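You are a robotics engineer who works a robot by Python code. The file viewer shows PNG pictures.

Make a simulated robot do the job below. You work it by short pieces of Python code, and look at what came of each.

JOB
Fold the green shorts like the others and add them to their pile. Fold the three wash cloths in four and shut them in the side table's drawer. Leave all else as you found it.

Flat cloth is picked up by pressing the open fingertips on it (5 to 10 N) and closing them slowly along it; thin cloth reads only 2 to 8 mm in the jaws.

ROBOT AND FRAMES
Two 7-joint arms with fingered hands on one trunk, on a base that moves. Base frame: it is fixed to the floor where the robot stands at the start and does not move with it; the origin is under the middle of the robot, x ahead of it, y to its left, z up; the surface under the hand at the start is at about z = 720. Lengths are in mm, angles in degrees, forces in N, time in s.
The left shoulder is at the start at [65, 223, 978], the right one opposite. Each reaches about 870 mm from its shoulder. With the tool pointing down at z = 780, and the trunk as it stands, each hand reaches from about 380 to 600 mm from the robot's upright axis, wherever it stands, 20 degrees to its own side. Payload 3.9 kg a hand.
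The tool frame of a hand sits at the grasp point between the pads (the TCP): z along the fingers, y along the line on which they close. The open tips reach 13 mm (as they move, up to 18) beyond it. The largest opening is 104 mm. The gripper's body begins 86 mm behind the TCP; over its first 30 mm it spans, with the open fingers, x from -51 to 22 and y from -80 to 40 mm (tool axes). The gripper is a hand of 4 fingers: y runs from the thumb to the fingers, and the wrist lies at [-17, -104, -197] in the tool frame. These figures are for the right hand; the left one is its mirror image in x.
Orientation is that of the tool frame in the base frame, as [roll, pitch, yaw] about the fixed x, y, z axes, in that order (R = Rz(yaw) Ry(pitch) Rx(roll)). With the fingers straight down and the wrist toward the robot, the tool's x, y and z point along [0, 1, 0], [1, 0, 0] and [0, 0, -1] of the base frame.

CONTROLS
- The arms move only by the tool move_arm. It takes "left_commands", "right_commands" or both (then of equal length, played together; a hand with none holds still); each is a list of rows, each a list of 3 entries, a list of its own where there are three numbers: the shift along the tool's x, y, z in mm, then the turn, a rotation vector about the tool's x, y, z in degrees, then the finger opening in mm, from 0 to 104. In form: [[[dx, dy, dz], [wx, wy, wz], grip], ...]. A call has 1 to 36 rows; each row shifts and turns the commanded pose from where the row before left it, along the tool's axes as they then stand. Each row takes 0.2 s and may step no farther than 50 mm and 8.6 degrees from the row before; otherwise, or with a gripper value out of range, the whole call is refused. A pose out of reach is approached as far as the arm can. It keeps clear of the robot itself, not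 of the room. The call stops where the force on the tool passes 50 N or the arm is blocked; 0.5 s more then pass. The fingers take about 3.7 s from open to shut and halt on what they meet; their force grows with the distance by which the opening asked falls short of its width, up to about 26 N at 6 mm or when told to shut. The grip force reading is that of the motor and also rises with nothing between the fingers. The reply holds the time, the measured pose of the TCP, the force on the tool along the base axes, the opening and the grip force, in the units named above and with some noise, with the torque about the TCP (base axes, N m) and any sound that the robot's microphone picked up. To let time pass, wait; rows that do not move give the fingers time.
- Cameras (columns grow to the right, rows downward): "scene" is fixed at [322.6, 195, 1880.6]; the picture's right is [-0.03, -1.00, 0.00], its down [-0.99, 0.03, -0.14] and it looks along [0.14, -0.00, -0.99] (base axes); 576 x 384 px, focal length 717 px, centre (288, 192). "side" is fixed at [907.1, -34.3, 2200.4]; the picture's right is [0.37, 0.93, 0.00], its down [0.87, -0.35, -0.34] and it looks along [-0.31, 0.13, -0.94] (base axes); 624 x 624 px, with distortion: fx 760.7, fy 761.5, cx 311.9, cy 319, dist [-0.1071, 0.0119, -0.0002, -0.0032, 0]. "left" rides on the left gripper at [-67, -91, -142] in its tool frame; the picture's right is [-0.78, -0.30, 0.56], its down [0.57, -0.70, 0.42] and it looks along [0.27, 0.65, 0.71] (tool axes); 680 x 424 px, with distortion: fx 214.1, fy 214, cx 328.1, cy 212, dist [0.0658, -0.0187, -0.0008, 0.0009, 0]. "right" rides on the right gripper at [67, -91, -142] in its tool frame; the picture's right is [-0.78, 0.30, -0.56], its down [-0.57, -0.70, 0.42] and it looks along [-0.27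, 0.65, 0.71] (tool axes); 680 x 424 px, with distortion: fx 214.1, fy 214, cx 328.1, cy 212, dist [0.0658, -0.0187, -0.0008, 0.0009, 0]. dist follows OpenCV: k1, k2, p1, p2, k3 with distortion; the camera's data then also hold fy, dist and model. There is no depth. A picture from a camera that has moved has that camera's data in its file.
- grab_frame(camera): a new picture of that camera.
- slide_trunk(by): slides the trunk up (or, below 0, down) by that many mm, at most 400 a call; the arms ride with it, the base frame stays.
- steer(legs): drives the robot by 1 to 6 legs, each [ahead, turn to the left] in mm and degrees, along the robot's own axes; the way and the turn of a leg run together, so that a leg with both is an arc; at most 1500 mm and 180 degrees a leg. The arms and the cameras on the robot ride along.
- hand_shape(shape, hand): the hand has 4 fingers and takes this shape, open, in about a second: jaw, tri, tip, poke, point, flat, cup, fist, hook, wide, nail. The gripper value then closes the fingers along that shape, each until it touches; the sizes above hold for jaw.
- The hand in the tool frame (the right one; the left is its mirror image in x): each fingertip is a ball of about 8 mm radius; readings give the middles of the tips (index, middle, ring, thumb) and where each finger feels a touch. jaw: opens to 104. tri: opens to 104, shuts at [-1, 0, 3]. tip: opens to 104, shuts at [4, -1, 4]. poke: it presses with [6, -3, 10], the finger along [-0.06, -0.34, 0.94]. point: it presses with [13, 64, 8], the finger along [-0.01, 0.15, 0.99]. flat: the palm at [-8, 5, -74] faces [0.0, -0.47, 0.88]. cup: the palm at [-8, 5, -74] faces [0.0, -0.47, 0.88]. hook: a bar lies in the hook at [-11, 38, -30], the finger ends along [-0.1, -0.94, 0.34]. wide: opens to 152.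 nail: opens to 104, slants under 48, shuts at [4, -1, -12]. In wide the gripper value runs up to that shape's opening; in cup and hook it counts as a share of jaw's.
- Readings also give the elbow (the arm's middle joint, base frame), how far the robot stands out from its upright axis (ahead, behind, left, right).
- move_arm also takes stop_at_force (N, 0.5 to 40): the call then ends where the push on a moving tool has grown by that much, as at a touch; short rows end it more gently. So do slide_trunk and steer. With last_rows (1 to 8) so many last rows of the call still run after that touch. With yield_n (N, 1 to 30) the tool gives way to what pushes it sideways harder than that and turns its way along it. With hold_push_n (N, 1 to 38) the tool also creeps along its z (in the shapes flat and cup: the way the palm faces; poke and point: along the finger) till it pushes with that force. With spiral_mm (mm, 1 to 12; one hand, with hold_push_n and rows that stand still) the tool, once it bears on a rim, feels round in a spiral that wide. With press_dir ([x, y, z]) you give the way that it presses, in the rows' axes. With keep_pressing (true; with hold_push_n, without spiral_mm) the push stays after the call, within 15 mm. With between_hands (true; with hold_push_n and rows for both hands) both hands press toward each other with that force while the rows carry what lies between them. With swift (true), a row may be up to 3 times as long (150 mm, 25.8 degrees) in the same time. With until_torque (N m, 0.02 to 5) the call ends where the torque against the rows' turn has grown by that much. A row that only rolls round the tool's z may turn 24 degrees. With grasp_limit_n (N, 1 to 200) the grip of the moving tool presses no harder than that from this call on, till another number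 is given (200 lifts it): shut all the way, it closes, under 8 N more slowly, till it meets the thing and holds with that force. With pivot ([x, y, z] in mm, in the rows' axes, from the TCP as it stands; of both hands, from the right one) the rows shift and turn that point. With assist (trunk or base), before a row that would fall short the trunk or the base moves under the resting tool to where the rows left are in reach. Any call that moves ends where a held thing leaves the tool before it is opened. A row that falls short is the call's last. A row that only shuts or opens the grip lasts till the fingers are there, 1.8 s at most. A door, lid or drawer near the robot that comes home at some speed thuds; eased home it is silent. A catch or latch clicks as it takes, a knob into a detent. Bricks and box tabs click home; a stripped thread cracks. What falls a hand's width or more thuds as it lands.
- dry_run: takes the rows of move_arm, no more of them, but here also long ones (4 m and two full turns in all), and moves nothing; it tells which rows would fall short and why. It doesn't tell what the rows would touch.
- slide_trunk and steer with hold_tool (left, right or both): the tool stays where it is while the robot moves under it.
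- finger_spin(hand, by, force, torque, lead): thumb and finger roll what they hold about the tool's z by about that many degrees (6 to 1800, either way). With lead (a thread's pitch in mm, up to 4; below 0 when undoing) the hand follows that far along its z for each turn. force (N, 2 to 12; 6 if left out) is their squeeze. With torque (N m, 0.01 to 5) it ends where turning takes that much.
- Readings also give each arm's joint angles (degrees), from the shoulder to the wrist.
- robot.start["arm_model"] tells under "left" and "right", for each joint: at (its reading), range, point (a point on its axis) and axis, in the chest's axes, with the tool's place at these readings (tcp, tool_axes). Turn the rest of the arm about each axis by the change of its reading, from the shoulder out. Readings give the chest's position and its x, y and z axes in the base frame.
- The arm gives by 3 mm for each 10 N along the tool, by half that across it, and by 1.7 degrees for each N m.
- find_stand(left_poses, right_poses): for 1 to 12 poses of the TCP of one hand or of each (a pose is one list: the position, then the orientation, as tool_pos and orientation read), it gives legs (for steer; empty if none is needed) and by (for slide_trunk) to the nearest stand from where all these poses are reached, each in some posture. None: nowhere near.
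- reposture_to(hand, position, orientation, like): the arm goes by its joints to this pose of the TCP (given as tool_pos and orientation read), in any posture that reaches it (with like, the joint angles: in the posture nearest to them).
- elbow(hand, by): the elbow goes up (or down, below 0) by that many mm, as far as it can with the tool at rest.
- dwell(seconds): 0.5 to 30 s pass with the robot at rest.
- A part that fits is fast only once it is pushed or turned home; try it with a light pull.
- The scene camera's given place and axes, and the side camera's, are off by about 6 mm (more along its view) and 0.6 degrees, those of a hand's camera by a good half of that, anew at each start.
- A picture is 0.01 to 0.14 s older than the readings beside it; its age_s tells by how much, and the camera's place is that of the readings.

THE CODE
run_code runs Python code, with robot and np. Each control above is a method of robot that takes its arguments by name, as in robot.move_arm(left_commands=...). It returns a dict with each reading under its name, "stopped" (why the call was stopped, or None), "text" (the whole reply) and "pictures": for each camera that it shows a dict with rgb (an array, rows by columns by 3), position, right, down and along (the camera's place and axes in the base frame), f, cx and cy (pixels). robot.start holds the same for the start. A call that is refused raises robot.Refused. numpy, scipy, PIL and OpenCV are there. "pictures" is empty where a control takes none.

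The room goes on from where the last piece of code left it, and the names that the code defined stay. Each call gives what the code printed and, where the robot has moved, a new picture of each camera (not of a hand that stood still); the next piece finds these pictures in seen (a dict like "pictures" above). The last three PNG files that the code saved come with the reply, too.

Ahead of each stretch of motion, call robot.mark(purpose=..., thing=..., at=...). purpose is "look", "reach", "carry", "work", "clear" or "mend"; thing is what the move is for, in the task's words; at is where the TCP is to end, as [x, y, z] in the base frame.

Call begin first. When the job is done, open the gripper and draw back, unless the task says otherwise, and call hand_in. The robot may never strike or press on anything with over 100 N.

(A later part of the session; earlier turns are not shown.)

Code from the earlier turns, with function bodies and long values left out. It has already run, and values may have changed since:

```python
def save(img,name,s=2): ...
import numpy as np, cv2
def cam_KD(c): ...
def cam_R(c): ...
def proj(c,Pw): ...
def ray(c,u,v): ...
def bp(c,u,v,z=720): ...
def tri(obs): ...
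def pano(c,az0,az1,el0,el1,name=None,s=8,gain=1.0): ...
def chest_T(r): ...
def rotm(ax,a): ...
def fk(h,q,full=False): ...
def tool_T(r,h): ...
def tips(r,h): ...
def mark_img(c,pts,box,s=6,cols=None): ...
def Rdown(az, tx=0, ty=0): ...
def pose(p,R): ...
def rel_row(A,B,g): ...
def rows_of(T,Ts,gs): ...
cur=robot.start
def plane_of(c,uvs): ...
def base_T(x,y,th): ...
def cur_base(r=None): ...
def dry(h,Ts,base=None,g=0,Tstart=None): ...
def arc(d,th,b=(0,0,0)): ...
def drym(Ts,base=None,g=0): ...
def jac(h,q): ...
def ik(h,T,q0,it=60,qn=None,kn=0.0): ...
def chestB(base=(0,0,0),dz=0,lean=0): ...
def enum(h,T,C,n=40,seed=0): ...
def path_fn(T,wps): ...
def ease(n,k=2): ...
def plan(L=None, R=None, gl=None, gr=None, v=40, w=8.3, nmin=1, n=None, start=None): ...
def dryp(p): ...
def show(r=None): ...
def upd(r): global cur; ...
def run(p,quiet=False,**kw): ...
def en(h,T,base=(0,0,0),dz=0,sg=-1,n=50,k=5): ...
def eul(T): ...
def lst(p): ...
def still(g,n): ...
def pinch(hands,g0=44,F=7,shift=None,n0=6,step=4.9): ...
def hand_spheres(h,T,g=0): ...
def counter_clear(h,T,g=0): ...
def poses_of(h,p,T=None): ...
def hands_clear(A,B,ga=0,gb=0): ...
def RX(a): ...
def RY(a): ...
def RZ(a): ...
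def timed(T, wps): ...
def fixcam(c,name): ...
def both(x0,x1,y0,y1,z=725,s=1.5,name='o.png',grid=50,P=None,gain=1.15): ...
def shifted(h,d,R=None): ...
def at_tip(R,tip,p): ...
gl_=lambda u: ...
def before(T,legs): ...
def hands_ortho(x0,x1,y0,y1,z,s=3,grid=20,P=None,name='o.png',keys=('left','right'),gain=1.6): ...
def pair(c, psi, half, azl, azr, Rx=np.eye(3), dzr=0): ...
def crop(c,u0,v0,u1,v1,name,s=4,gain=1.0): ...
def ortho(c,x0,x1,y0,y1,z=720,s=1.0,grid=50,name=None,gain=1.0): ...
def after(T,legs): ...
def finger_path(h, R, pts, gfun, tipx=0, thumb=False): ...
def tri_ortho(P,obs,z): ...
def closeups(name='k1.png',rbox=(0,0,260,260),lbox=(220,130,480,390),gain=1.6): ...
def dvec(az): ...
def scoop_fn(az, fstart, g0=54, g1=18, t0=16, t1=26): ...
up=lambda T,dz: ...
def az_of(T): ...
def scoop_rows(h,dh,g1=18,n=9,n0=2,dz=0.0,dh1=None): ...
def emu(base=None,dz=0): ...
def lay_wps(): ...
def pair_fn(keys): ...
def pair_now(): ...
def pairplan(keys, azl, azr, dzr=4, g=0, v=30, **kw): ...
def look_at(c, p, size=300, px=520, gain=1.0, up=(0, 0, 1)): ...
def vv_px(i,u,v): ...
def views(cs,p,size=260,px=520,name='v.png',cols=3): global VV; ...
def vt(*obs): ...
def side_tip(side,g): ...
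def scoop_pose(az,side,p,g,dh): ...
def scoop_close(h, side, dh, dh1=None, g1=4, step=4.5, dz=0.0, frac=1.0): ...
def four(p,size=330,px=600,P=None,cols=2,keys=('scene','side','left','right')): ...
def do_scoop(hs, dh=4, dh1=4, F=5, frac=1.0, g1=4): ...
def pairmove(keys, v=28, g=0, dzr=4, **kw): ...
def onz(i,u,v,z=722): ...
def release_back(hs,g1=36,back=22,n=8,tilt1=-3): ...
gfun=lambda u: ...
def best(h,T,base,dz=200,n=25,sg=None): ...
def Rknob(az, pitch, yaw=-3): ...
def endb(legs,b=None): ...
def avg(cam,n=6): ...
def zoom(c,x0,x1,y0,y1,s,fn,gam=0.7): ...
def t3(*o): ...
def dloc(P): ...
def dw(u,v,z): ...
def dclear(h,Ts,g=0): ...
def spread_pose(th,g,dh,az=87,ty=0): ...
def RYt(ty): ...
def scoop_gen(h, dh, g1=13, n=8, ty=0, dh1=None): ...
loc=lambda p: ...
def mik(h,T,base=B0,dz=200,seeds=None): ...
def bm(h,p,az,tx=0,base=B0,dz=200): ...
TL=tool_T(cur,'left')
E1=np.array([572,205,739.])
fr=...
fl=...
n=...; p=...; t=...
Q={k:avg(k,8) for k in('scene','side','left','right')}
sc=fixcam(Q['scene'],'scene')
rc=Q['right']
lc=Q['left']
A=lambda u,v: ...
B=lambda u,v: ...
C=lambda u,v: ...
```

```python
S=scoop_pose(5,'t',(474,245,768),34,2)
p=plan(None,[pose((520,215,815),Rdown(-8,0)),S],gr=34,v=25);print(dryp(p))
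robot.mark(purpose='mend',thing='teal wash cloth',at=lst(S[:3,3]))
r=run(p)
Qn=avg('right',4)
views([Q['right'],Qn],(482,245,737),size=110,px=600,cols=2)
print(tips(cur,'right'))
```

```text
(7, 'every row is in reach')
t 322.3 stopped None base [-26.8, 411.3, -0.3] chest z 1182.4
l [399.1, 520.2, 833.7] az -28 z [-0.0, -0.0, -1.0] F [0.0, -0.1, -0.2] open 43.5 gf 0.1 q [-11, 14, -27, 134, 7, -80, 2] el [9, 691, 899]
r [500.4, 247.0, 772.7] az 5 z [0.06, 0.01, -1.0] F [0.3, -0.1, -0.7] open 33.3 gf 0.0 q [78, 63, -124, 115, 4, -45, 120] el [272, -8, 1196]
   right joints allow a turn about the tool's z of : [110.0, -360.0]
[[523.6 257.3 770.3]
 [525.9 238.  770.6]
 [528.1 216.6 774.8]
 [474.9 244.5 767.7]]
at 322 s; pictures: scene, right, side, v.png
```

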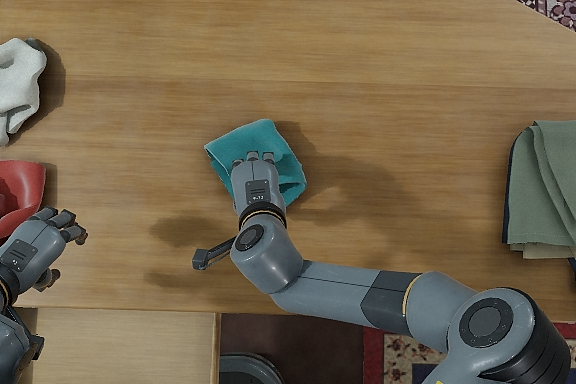

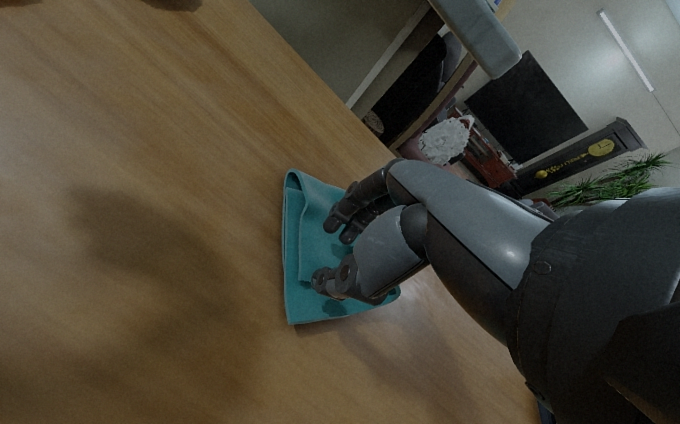

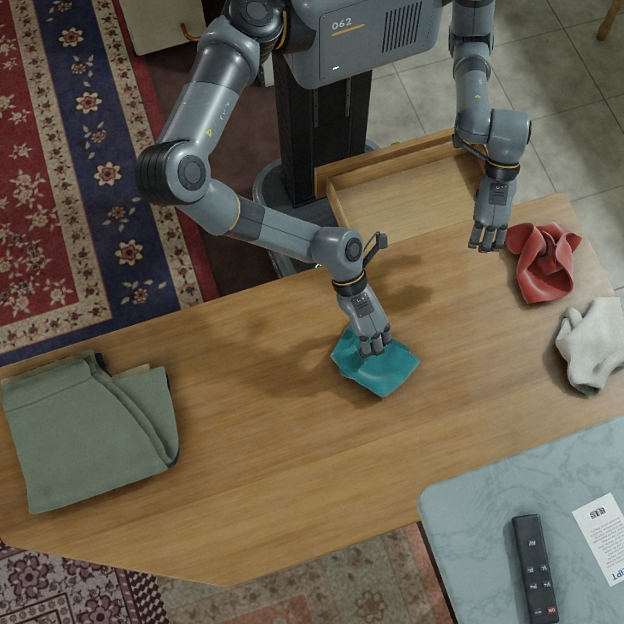

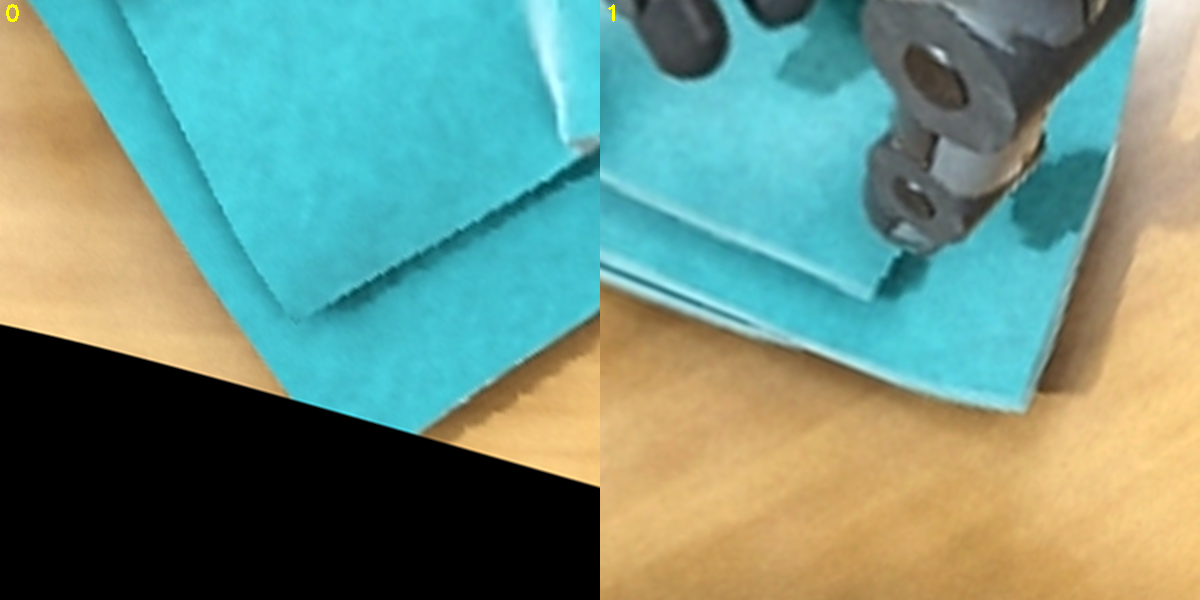

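```python
Ap=vt((0,298,322),(1,872,292));print(Ap)
print(vt((0,165,100),(1,640,195)), onz(1,1025,405,735), onz(1,805,350,728))
Ap=Ap[0];e_l=dvec(33);e_s=dvec(-57)
fpos=Ap+e_l*19+e_s*2;fpos[2]=750
S=scoop_pose(123,'f',fpos,28,0.5)
W=[pose((505,245,790),Rdown(60,0)),up(S,22),S]
pR=plan(None,W,gr=28,v=25);print(dryp(pR))
print(np.round(hand_spheres('right',S,28)[0][:4]))
```

```text
(array([481. , 248.2, 745.2]), array([3., 3.]))
(array([520.1, 271.4, 748.9]), array([3.7, 3.7])) [452.7 238.9 735. ] [487.9 262.7 728. ]
(17, 'every row is in reach')
[[491. 253. 751.]
 [507. 263. 750.]
 [525. 274. 754.]
 [522. 220. 751.]]
at 322 s; pictures: scene, side
```

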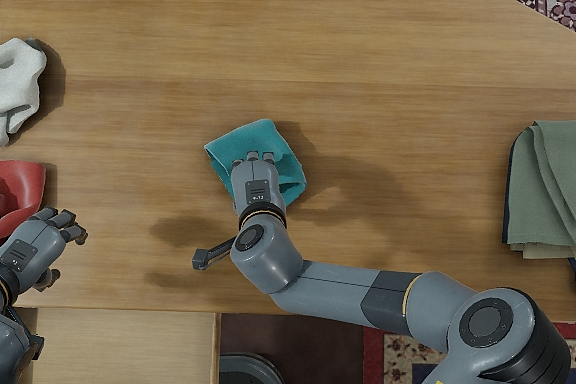

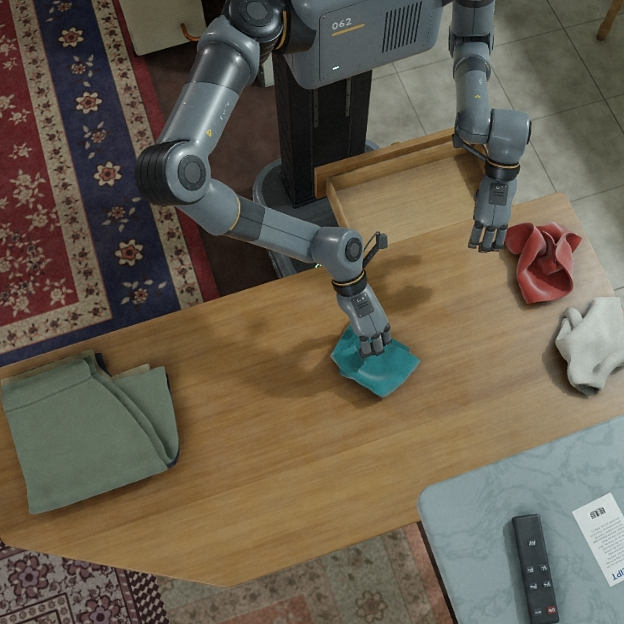

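```python
W=[pose((505,245,788),Rdown(60,0)),up(S,13)]
pR=plan(None,W,gr=28,v=25)
r=run(pR)
Qn={k:avg(k,4) for k in('left','right','scene')}
views([Qn['right'],Qn['left']],(495,248,738),size=120,px=650,cols=2)
print(tips(cur,'right'))
```

```text
t 326.0 stopped None base [-26.8, 411.3, -0.3] chest z 1180.2
l [399.2, 520.2, 833.6] az -28 z [-0.0, -0.0, -1.0] F [-0.2, 0.1, 0.3] open 43.5 gf 0.1 q [-11, 14, -27, 134, 8, -80, 2] el [10, 691, 896]
r [509.4, 239.7, 766.7] az 123 z [-0.01, 0.02, -1.0] F [0.0, 0.7, -0.5] open 27.8 gf 0.0 q [76, 46, -118, 59, -21, 66, 50] el [316, 57, 1155]
   right joints allow a turn about the tool's z of : [230.0, -350.0]
[[490.3 253.7 763.3]
 [507.3 263.6 764.5]
 [523.1 274.6 767.6]
 [521.5 220.6 763.7]]
at 326 s; pictures: scene, right, side, v.png
```

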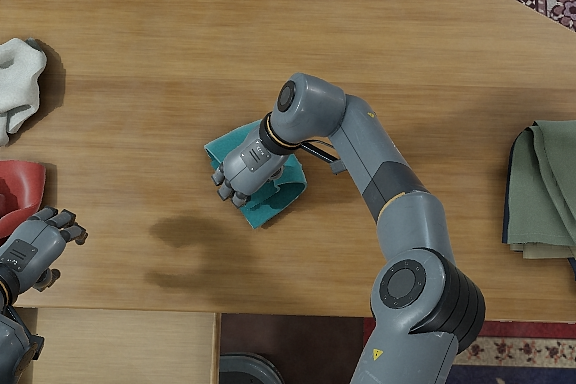

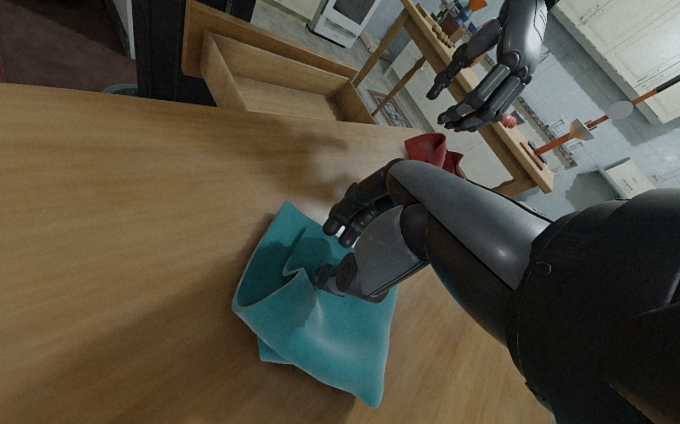

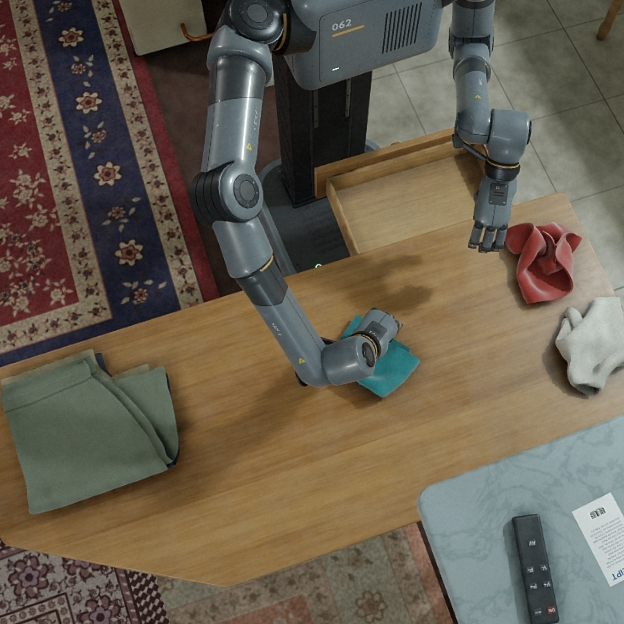

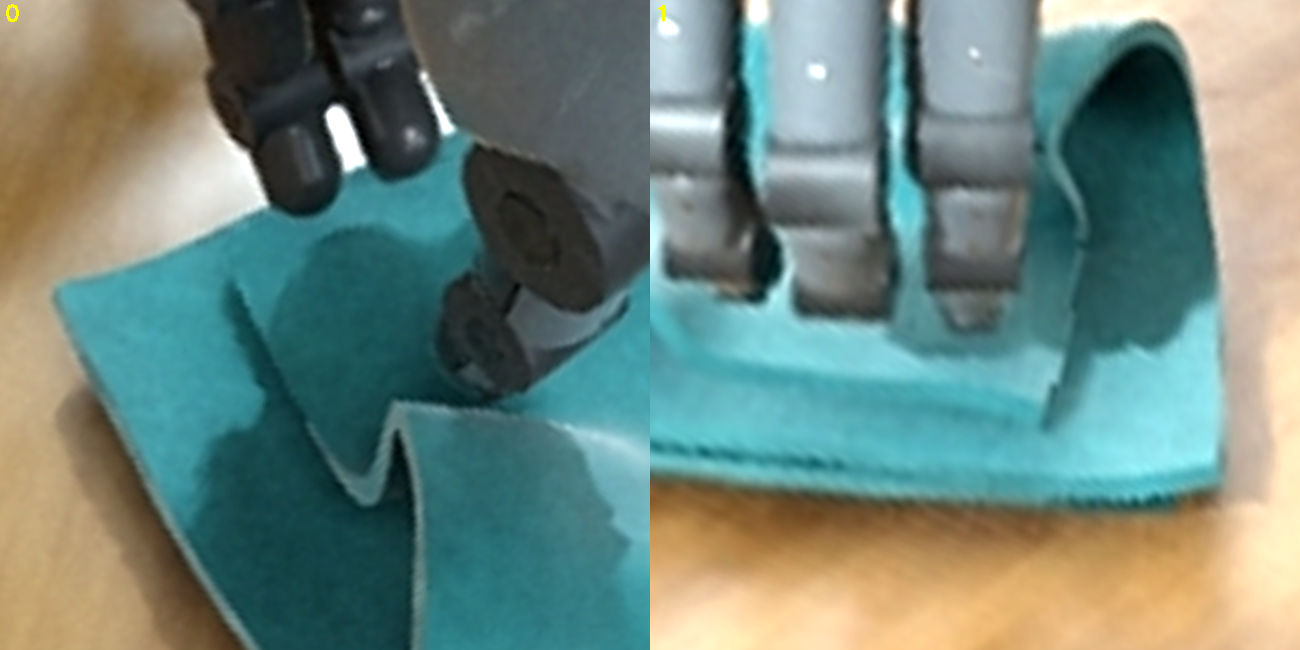

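```python
a=vt((0,229,268),(1,1047,412));i=vt((0,298,175),(1,974,288));m=vt((0,402,140),(1,842,275))
print(a,i,m)
d=a[0]-i[0];print('corner from index: along long edge',d@e_l,'inward',d@e_s,'z',d[2])
print(onz(0,229,268,a[0][2]),onz(1,850,375,a[0][2]),onz(1,1047,412,a[0][2]))
```

```text
(array([472.9, 259.4, 736.6]), array([2.9, 2.9])) (array([486.4, 262.9, 759.5]), array([2.8, 2.8])) (array([505.5, 274. , 759.5]), array([1.6, 1.6]))
corner from index: along long edge -13.22828928981582 inward -4.417279984893882 z -22.899999999999977
[475.3 261.1 736.6] [504.  272.5 736.6] [469.9 258.7 736.6]
at 326 s; pictures: none, as the robot has not moved
```

```python
p=plan(None,[shifted('right',-e_s*2+[0,0,-14])],gr=28,n=2)
r=run(p,quiet=True)
do_scoop({'right':'f'},dh=0.5,dh1=2,F=4,frac=0.9)
print(tips(cur,'right'))
if cur['right_grip_force']>18:
    T=tool_T(cur,'right')
    p=plan(None,[pose(T[:3,3]+e_s*12+[0,0,45],Rdown(115,0))],gr=0,v=18);r=run(p)
Qn={k:avg(k,3) for k in('left','right','scene')}
views([Qn['right'],Qn['left']],(500,240,750),size=200,px=650,cols=2)
```

```text
right pressed [-0.1, 1.0, 2.1] [744.5 745.7 744.8] None
right open 8.3 gf 26.1 [513.7, 233.7, 747.1]
[[501.3 238.9 743.7]
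 [516.  249.3 744.2]
 [534.6 256.3 746.4]
 [515.6 228.  746.7]]
t 331.8 stopped None base [-26.8, 411.3, -0.3] chest z 1179.9
l [398.9, 519.6, 833.7] az -28 z [-0.0, -0.0, -1.0] F [-0.3, -0.1, 0.1] open 43.5 gf 0.0 q [-11, 14, -27, 134, 8, -80, 2] el [10, 691, 896]
r [520.2, 222.5, 789.7] az 115 z [0.0, -0.01, -1.0] F [0.1, 0.0, -1.3] open 5.8 gf 25.9 q [78, 52, -118, 64, -21, 62, 57] el [306, 37, 1175]
   right joints allow a turn about the tool's z of : [220.0, -350.0]
at 332 s; pictures: scene, right, side, v.png
```

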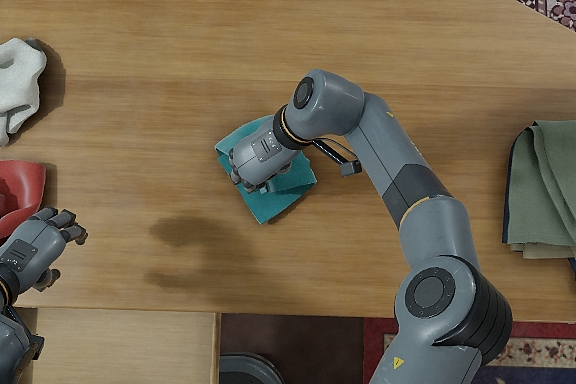

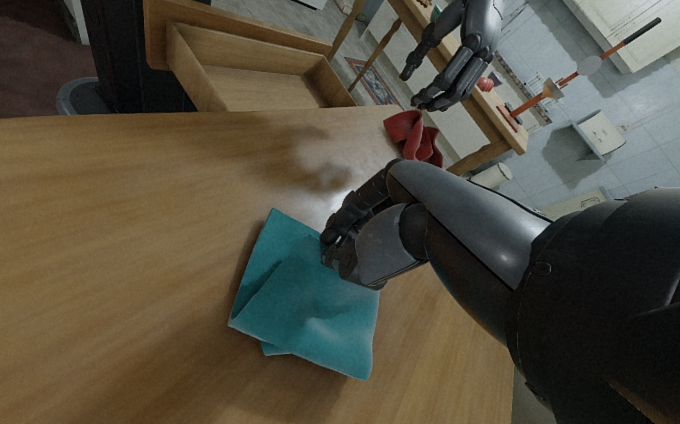

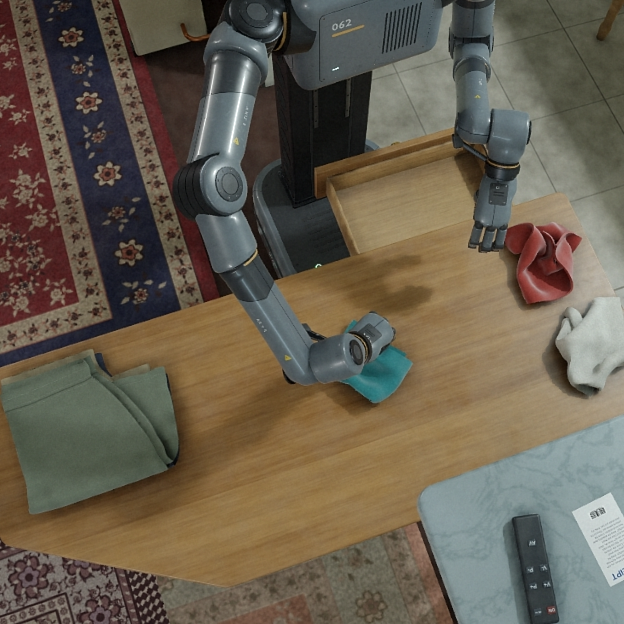

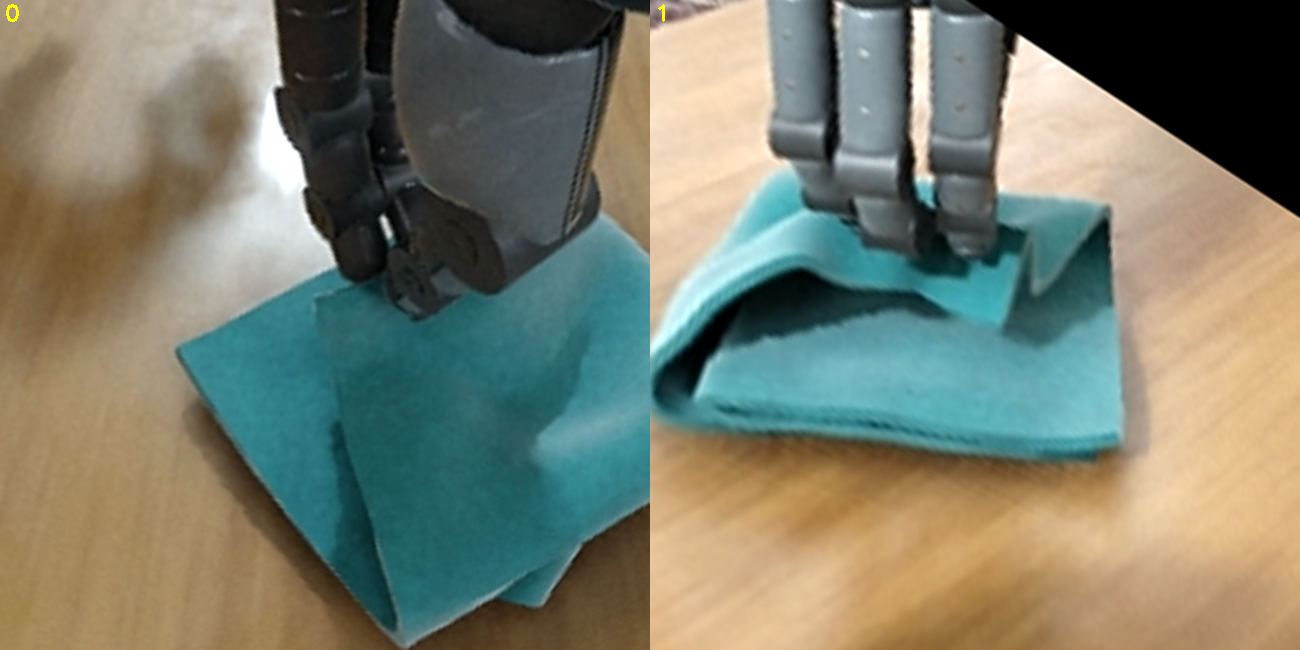

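```python
Bp=vt((0,178,352),(1,1122,438));print(Bp, onz(1,1122,438,728),onz(1,1097,458,723))
Bp=onz(1,1122,438,728)
SL=scoop_pose(8,'t',(Bp[0]-8,Bp[1]-5,765),30,3.5)
fr=timed(tool_T(cur,'right'),[(0.6,pose((562,178,848),Rdown(72,0))),(1,pose((566,170,856),Rdown(62,0)))])
fl=timed(tool_T(cur,'left'),[(0.55,pose((430,350,812),Rdown(-10,0))),(1,SL)])
p=plan(fl,fr,gl=30,gr=0,v=32);n,t=dryp(p);print(n,t)
PL=poses_of('left',p);PR=poses_of('right',p);c=min(hands_clear(a,b,34,5) for a,b in zip(PL,PR));print(c)
if 'every' in t and c>25:
    robot.mark(purpose='mend',thing='teal wash cloth',at=lst(SL[:3,3]))
    r=run(p)
    Qn={k:avg(k,3) for k in('left','right','scene','side')}
    P=four((490,220,740),size=240,px=600,P=Qn)
```

```text
(array([448.6, 240.4, 732.7]), array([3.6, 3.6])) [448.2 234.1 728. ] [451.9 241.3 723. ]
12 every row is in reach
65.1058552528459
t 335.1 stopped None base [-26.8, 411.3, -0.3] chest z 1179.8
l [464.1, 232.6, 768.8] az 8 z [0.1, 0.02, -0.99] F [0.0, 0.3, 0.1] open 28.3 gf 0.0 q [38, -5, -72, 73, -10, -86, 90] el [218, 560, 954]
r [566.7, 170.2, 856.2] az 62 z [-0.0, 0.0, -1.0] F [0.2, 0.9, -1.0] open 1.8 gf 26.5 q [85, 70, -120, 82, -16, 32, 94] el [253, -23, 1232]
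   left joints allow a turn about the tool's z of : [160.0, 0.0]
   right joints allow a turn about the tool's z of : [40.0, -300.0]
at 335 s; pictures: scene, right, left, side, v.png
```

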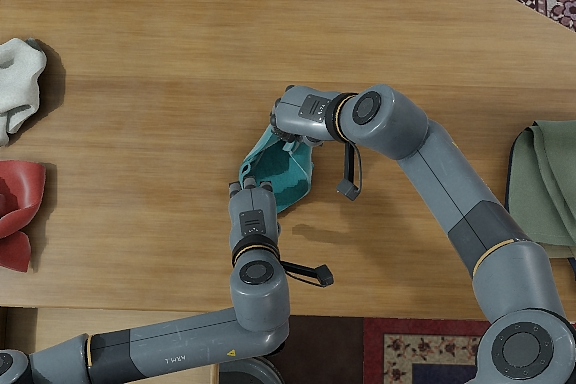

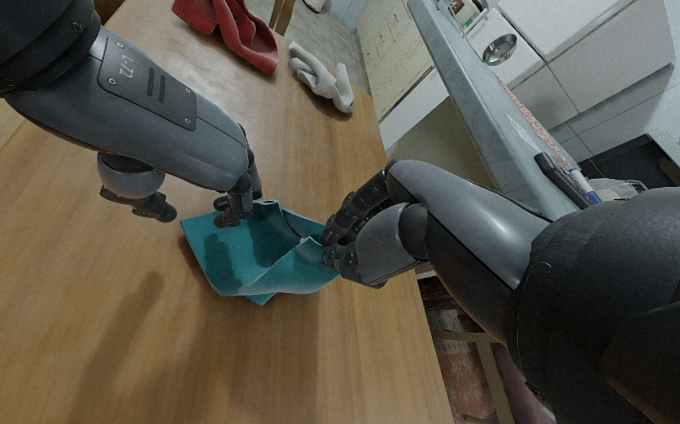

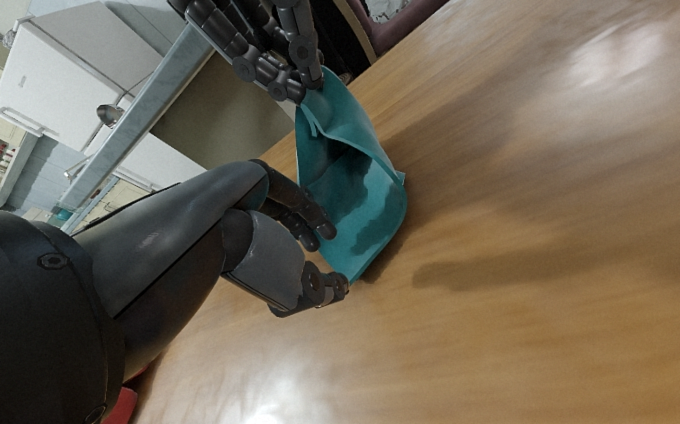

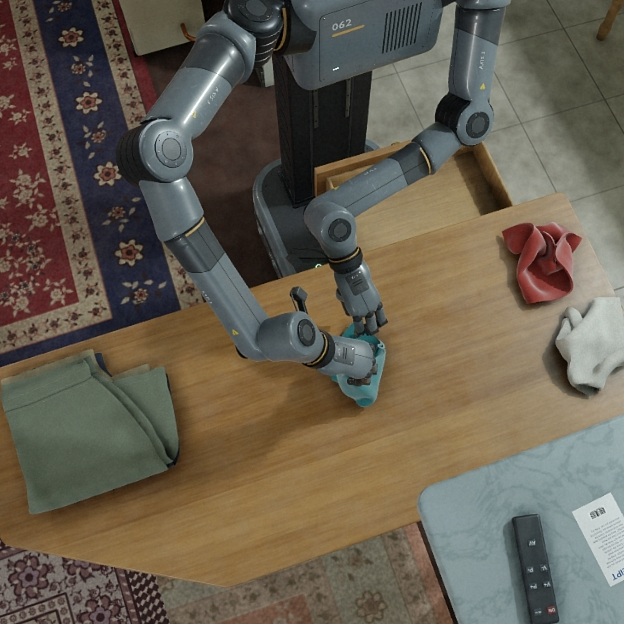

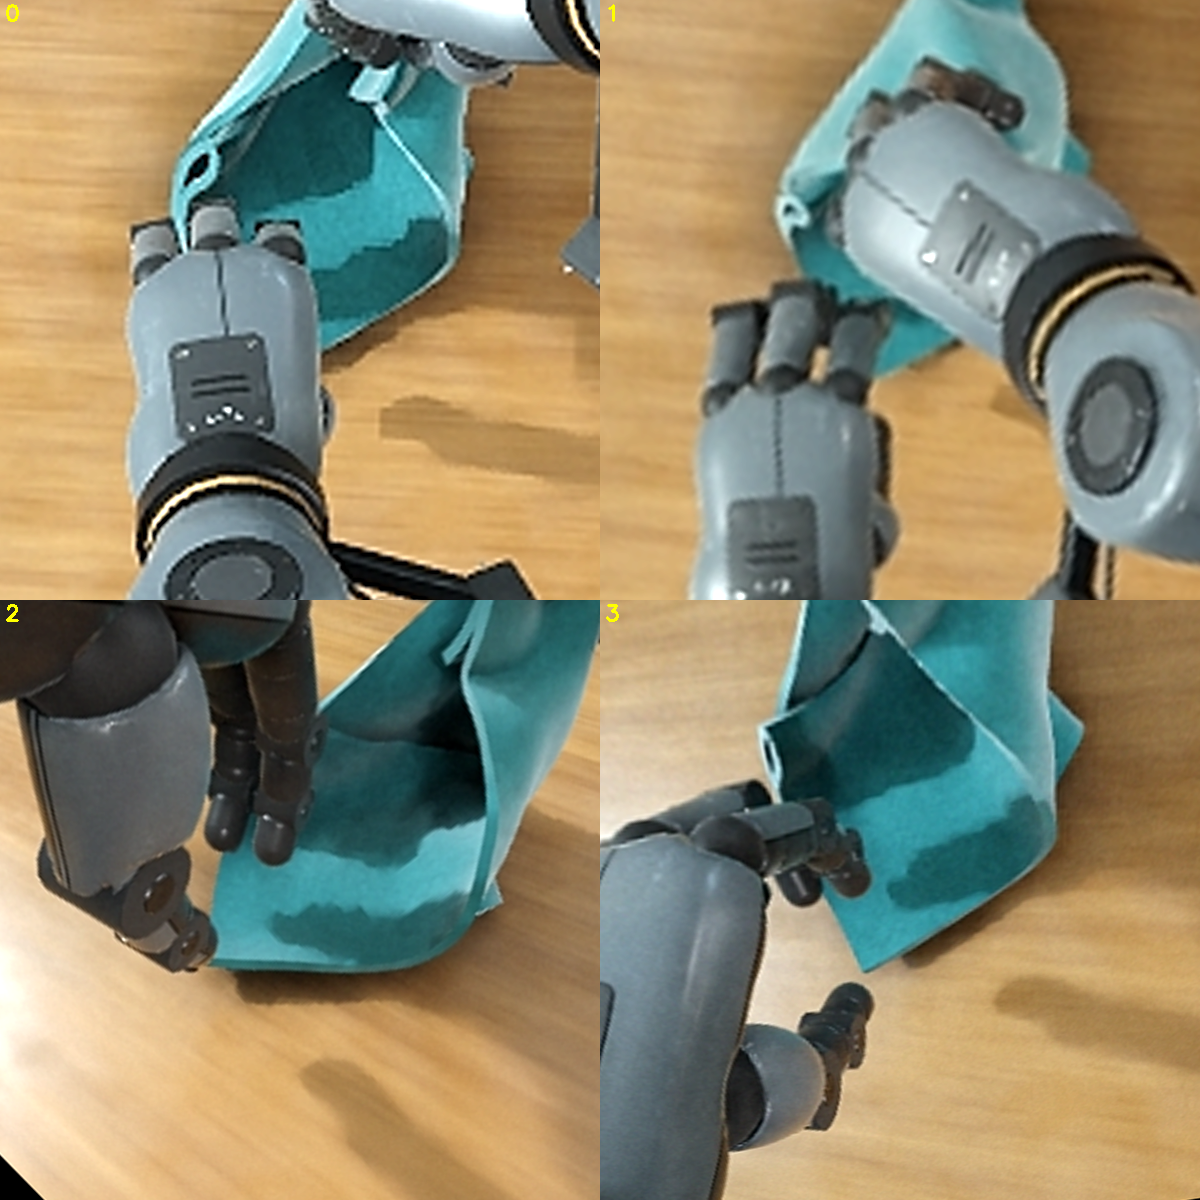

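```python
b1=vt((2,210,962),(3,866,970));b2=vt((2,210,962),(1,875,378));print(b1,b2,vt((2,350,962),(0,380,318)))
print('thumb by right cam',vt((2,200,940),(3,855,1003)),tips(cur,'left'))
print([np.round(onz(2,u,v,733)) for u,v in((210,962),(350,962),(218,870))])
```

```text
(array([461.6, 247.5, 711.9]), array([0.4, 0.4])) (array([452.9, 234.7, 731.2]), array([3.1, 3.1])) (array([483.3, 190.3, 726.5]), array([2.7, 2.7]))
thumb by right cam (array([449.2, 236.3, 749.1]), array([0.9, 0.9])) [[487.1 227.4 766.7]
 [484.8 246.3 767. ]
 [482.8 266.5 771.2]
 [442.5 230.1 763.6]]
[array([451., 237., 733.]), array([478., 191., 733.]), array([492., 263., 733.])]
at 335 s; pictures: none, as the robot has not moved
```

```python
S=scoop_pose(9,'t',(449,222,735),30,5)
p=plan([S],None,gl=30,v=15);n,t=dryp(p);print(n,t)
r=run(p,quiet=True)
do_scoop({'left':'t'},dh=5,dh1=4,F=4)
print(tips(cur,'left'))
if cur['left_grip_force']>18:
    T=tool_T(cur,'left')
    p=plan([pose(T[:3,3]+[-6,2,42],Rdown(6,-8))],None,gl=0,v=18);r=run(p)
Qn={k:avg(k,3) for k in('left','right','scene','side')}
P=four((490,220,750),size=200,px=600,P=Qn,keys=('left','right'))
```

```text
3 every row is in reach
left pressed [-0.7, 0.4, 2.9] [732.7 732.8 727.9] [None, None, None, [-4.2, -27.6, 12.9]]
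left open 9.9 gf 26.0 [486.1, 227.7, 731.7]
[[500.2 221.8 731.9]
 [497.9 240.1 731.6]
 [490.4 258.6 733.1]
 [482.6 225.9 731.5]]
t 341.0 stopped None base [-26.8, 411.3, -0.3] chest z 1179.5
l [480.4, 230.2, 772.3] az 6 z [0.13, 0.01, -0.99] F [-0.2, 0.0, 0.0] open 9.0 gf 25.8 q [50, 0, -82, 75, 3, -85, 99] el [264, 572, 990]
r [566.6, 170.0, 856.1] az 62 z [-0.0, 0.0, -1.0] F [0.2, 0.5, -0.7] open 1.8 gf 25.9 q [85, 71, -120, 82, -16, 33, 94] el [253, -23, 1232]
   left joints allow a turn about the tool's z of : [90.0, -20.0]
at 341 s; pictures: scene, left, side, v.png
```

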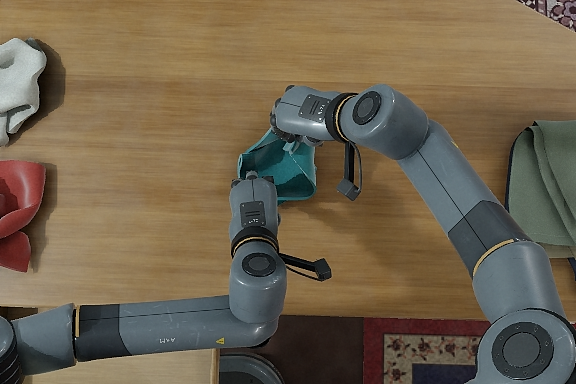

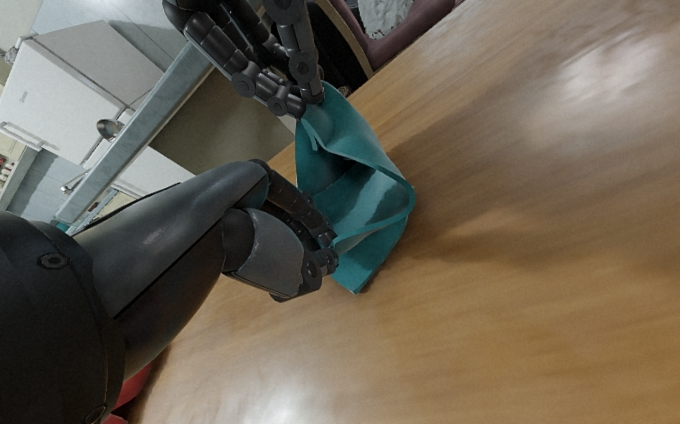

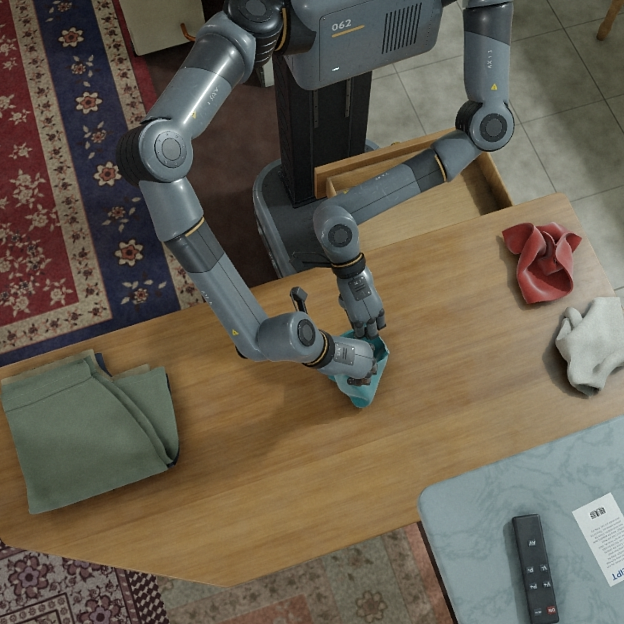

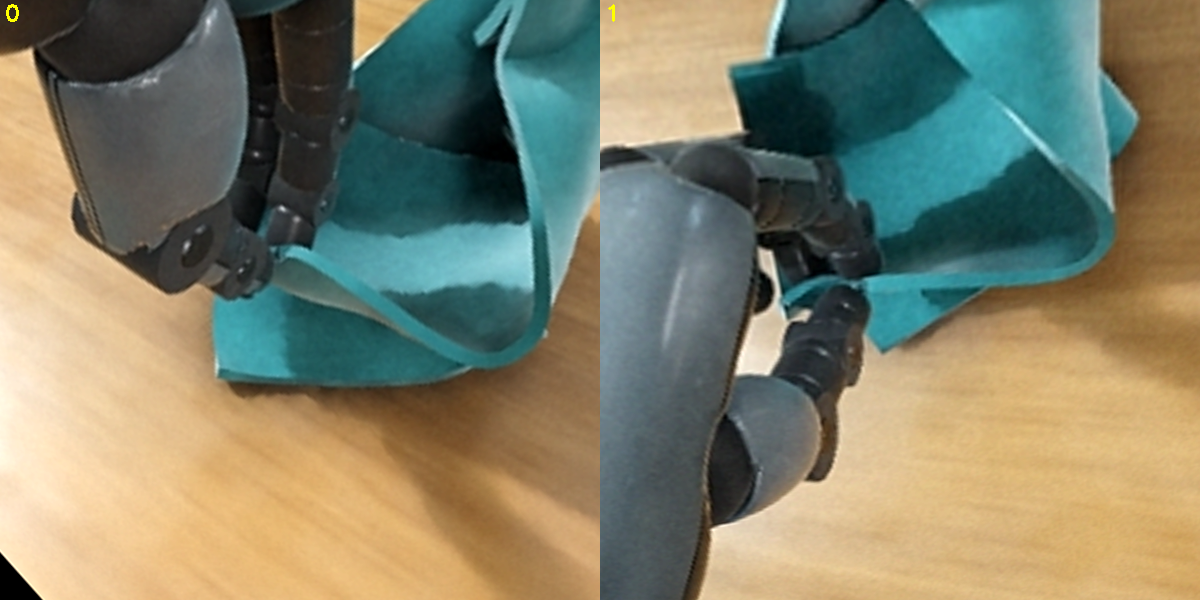

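```python
def PP(c,psi,half,tilt,toe,dzr=4): return pair(c,psi,half,-toe,toe,RY(tilt),dzr)
c0=np.array([505,175,1005.])
H=PP(c0,30,103,-10,26)
M=PP((515,185,900),38,80,-5,28)
M=(pose((470,262,880),M[0][:3,:3]),pose((570,125,925),M[1][:3,:3]))
p=plan([M[0],H[0]],[M[1],H[1]],gl=0,gr=0,v=32);n,t=dryp(p);print(n,t)
PL=poses_of('left',p);PR=poses_of('right',p);c=min(hands_clear(a,b,5,5) for a,b in zip(PL,PR));print(c,[round(np.linalg.norm(a[:3,3]-b[:3,3])) for a,b in zip(PL,PR)])
print(H[0][:3,2],mik('left',H[0]),mik('right',H[1]))
```

```text
10 every row is in reach
58.537865267816755 [138, 147, 158, 169, 178, 185, 192, 199, 203, 206]
[ 0.2  0.1 -1. ] (32, [116, 22, -99, 112, 66, -83, 122]) (40, [27, 81, -17, 104, 109, -59, -37])
at 341 s; pictures: scene, side
```

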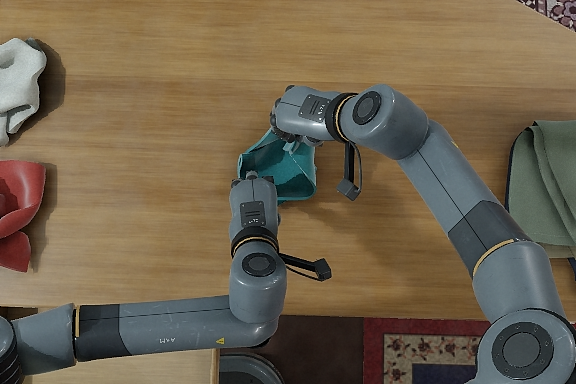

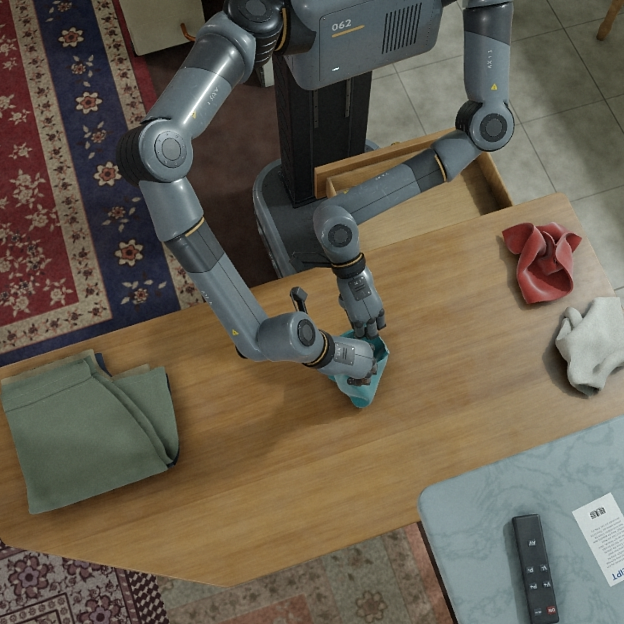

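```python
p=plan([M[0],H[0]],[M[1],H[1]],gl=0,gr=0,v=24)
robot.mark(purpose='mend',thing='teal wash cloth',at=lst(H[0][:3,3]))
r=run(p)
Qn={k:avg(k,2) for k in('left','right','scene','side')}
P=four((505,175,880),size=400,px=600,P=Qn)
```

```text
t 343.8 stopped None base [-26.8, 411.3, -0.3] chest z 1180.3
l [453.1, 263.9, 1005.7] az 4 z [0.15, 0.08, -0.99] F [1.4, -2.7, -0.4] open 8.3 gf 26.1 q [70, 11, -69, 106, 24, -113, 93] el [332, 599, 1091]
r [555.2, 86.3, 1009.6] az 56 z [0.15, 0.09, -0.98] F [-1.6, 2.7, -0.8] open 1.4 gf 25.8 q [96, 95, -117, 92, -21, 41, 97] el [151, -71, 1279]
   left joints allow a turn about the tool's z of : [210.0, -70.0]
   right joints allow a turn about the tool's z of : [30.0, -300.0]
at 345 s; pictures: scene, right, left, side, v.png
```

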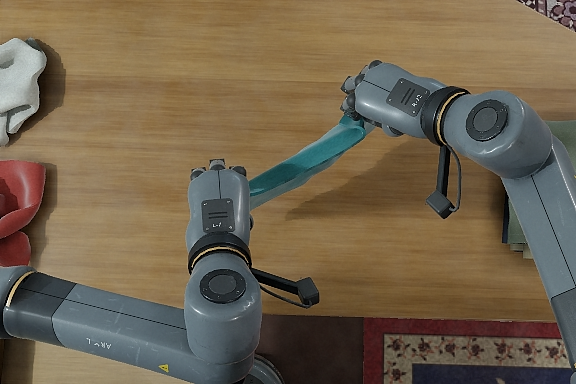

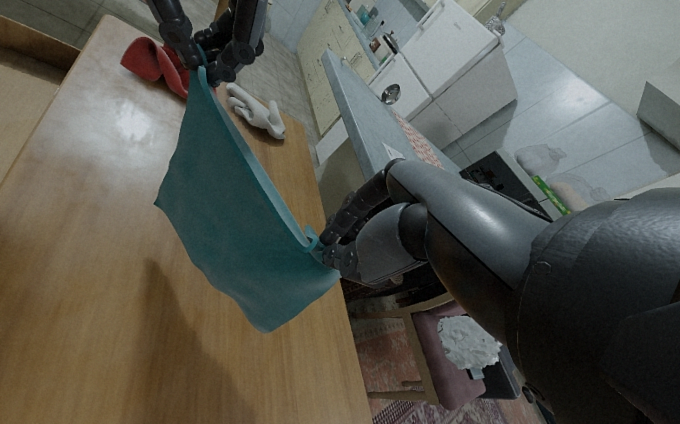

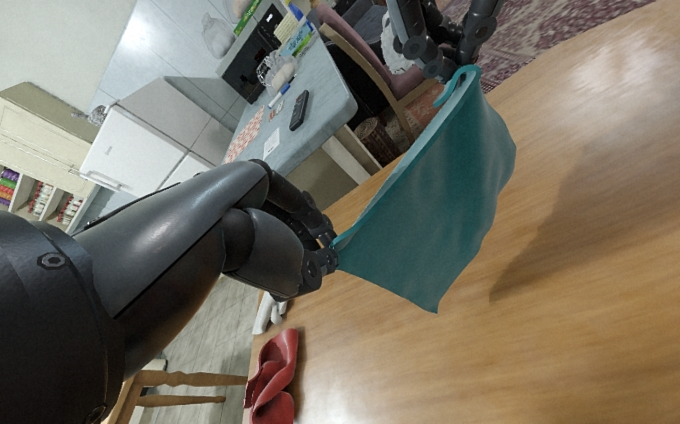

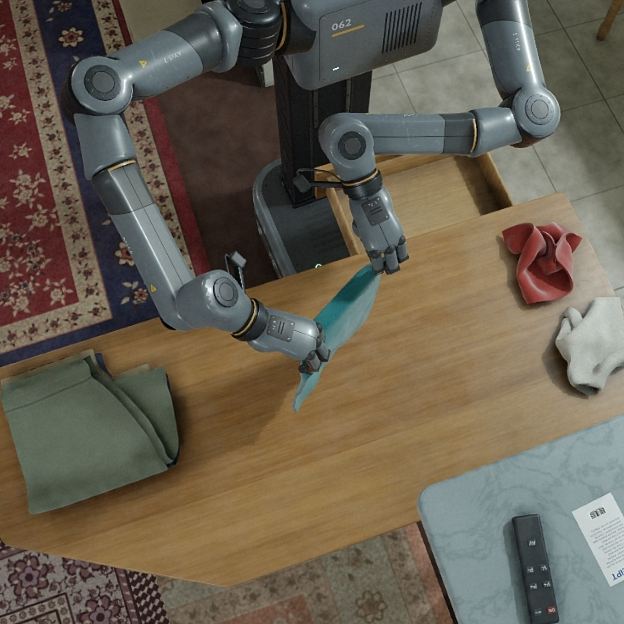

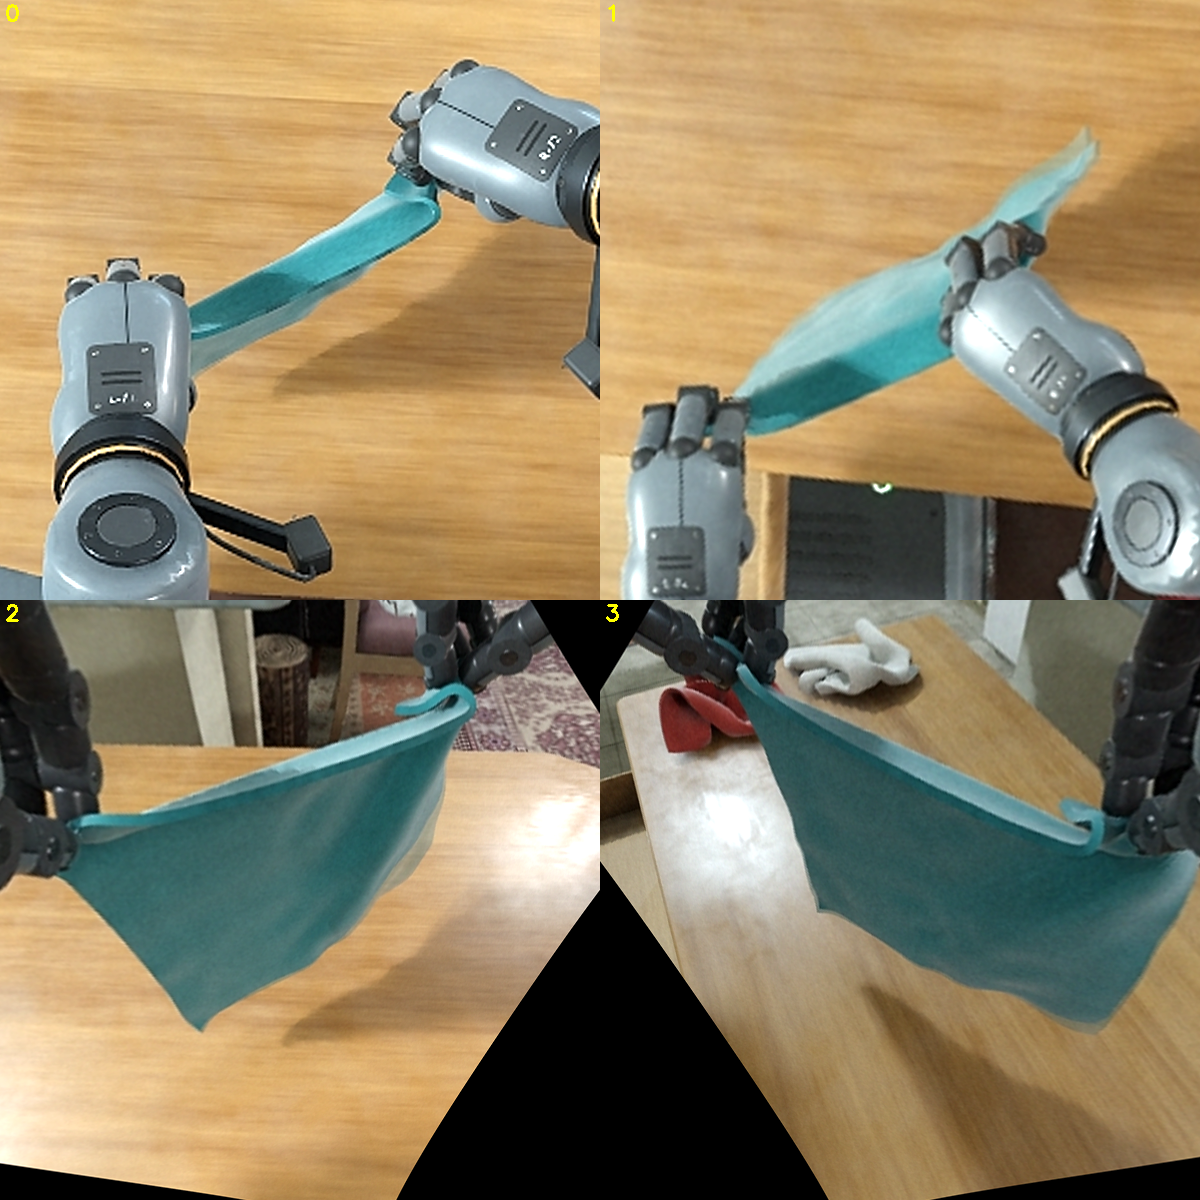

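```python
cl=vt((2,203,1030),(3,818,908));cr=vt((1,1090,135),(3,1100,1030),(2,440,830));print(cl,cr,vt((1,1090,135),(3,1100,1030)))
print('A tip',vt((2,398,710),(3,1062,803)),'edge',vt((2,470,700),(0,437,208),(3,1095,850)))
F=dvec(30);N=dvec(120);c,psi,half,t=pair_now();print(c,psi,half)
for q in(cl[0],cr[0]): print((q-c)@F,(q-c)@N,q[2])
```

```text
(array([458.4, 257.7, 774.3]), array([8.1, 8.1])) (array([604.5,  49.6, 822.5]), array([ 7.3, 11.4,  8.2])) (array([604.3,  52. , 800.4]), array([4.9, 4.9]))
A tip (array([555.6, 123.3, 988.1]), array([2.5, 2.5])) edge (array([ 540.9,   93.8, 1000.6]), array([1.5, 2.5, 1.6]))
[ 504.2  175.1 1005.7] 29.894052582507484 102.42823097173942
1.6793377768618736 94.40869835259466 774.3
24.155649269768396 -158.86118817494702 822.5
at 345 s; pictures: none, as the robot has not moved
```

```python
Qn={k:avg(k,2) for k in('left','right','scene','side')}
P=four((505,175,880),size=400,px=600,P=Qn)
```

```text
at 347 s; pictures: v.png
```

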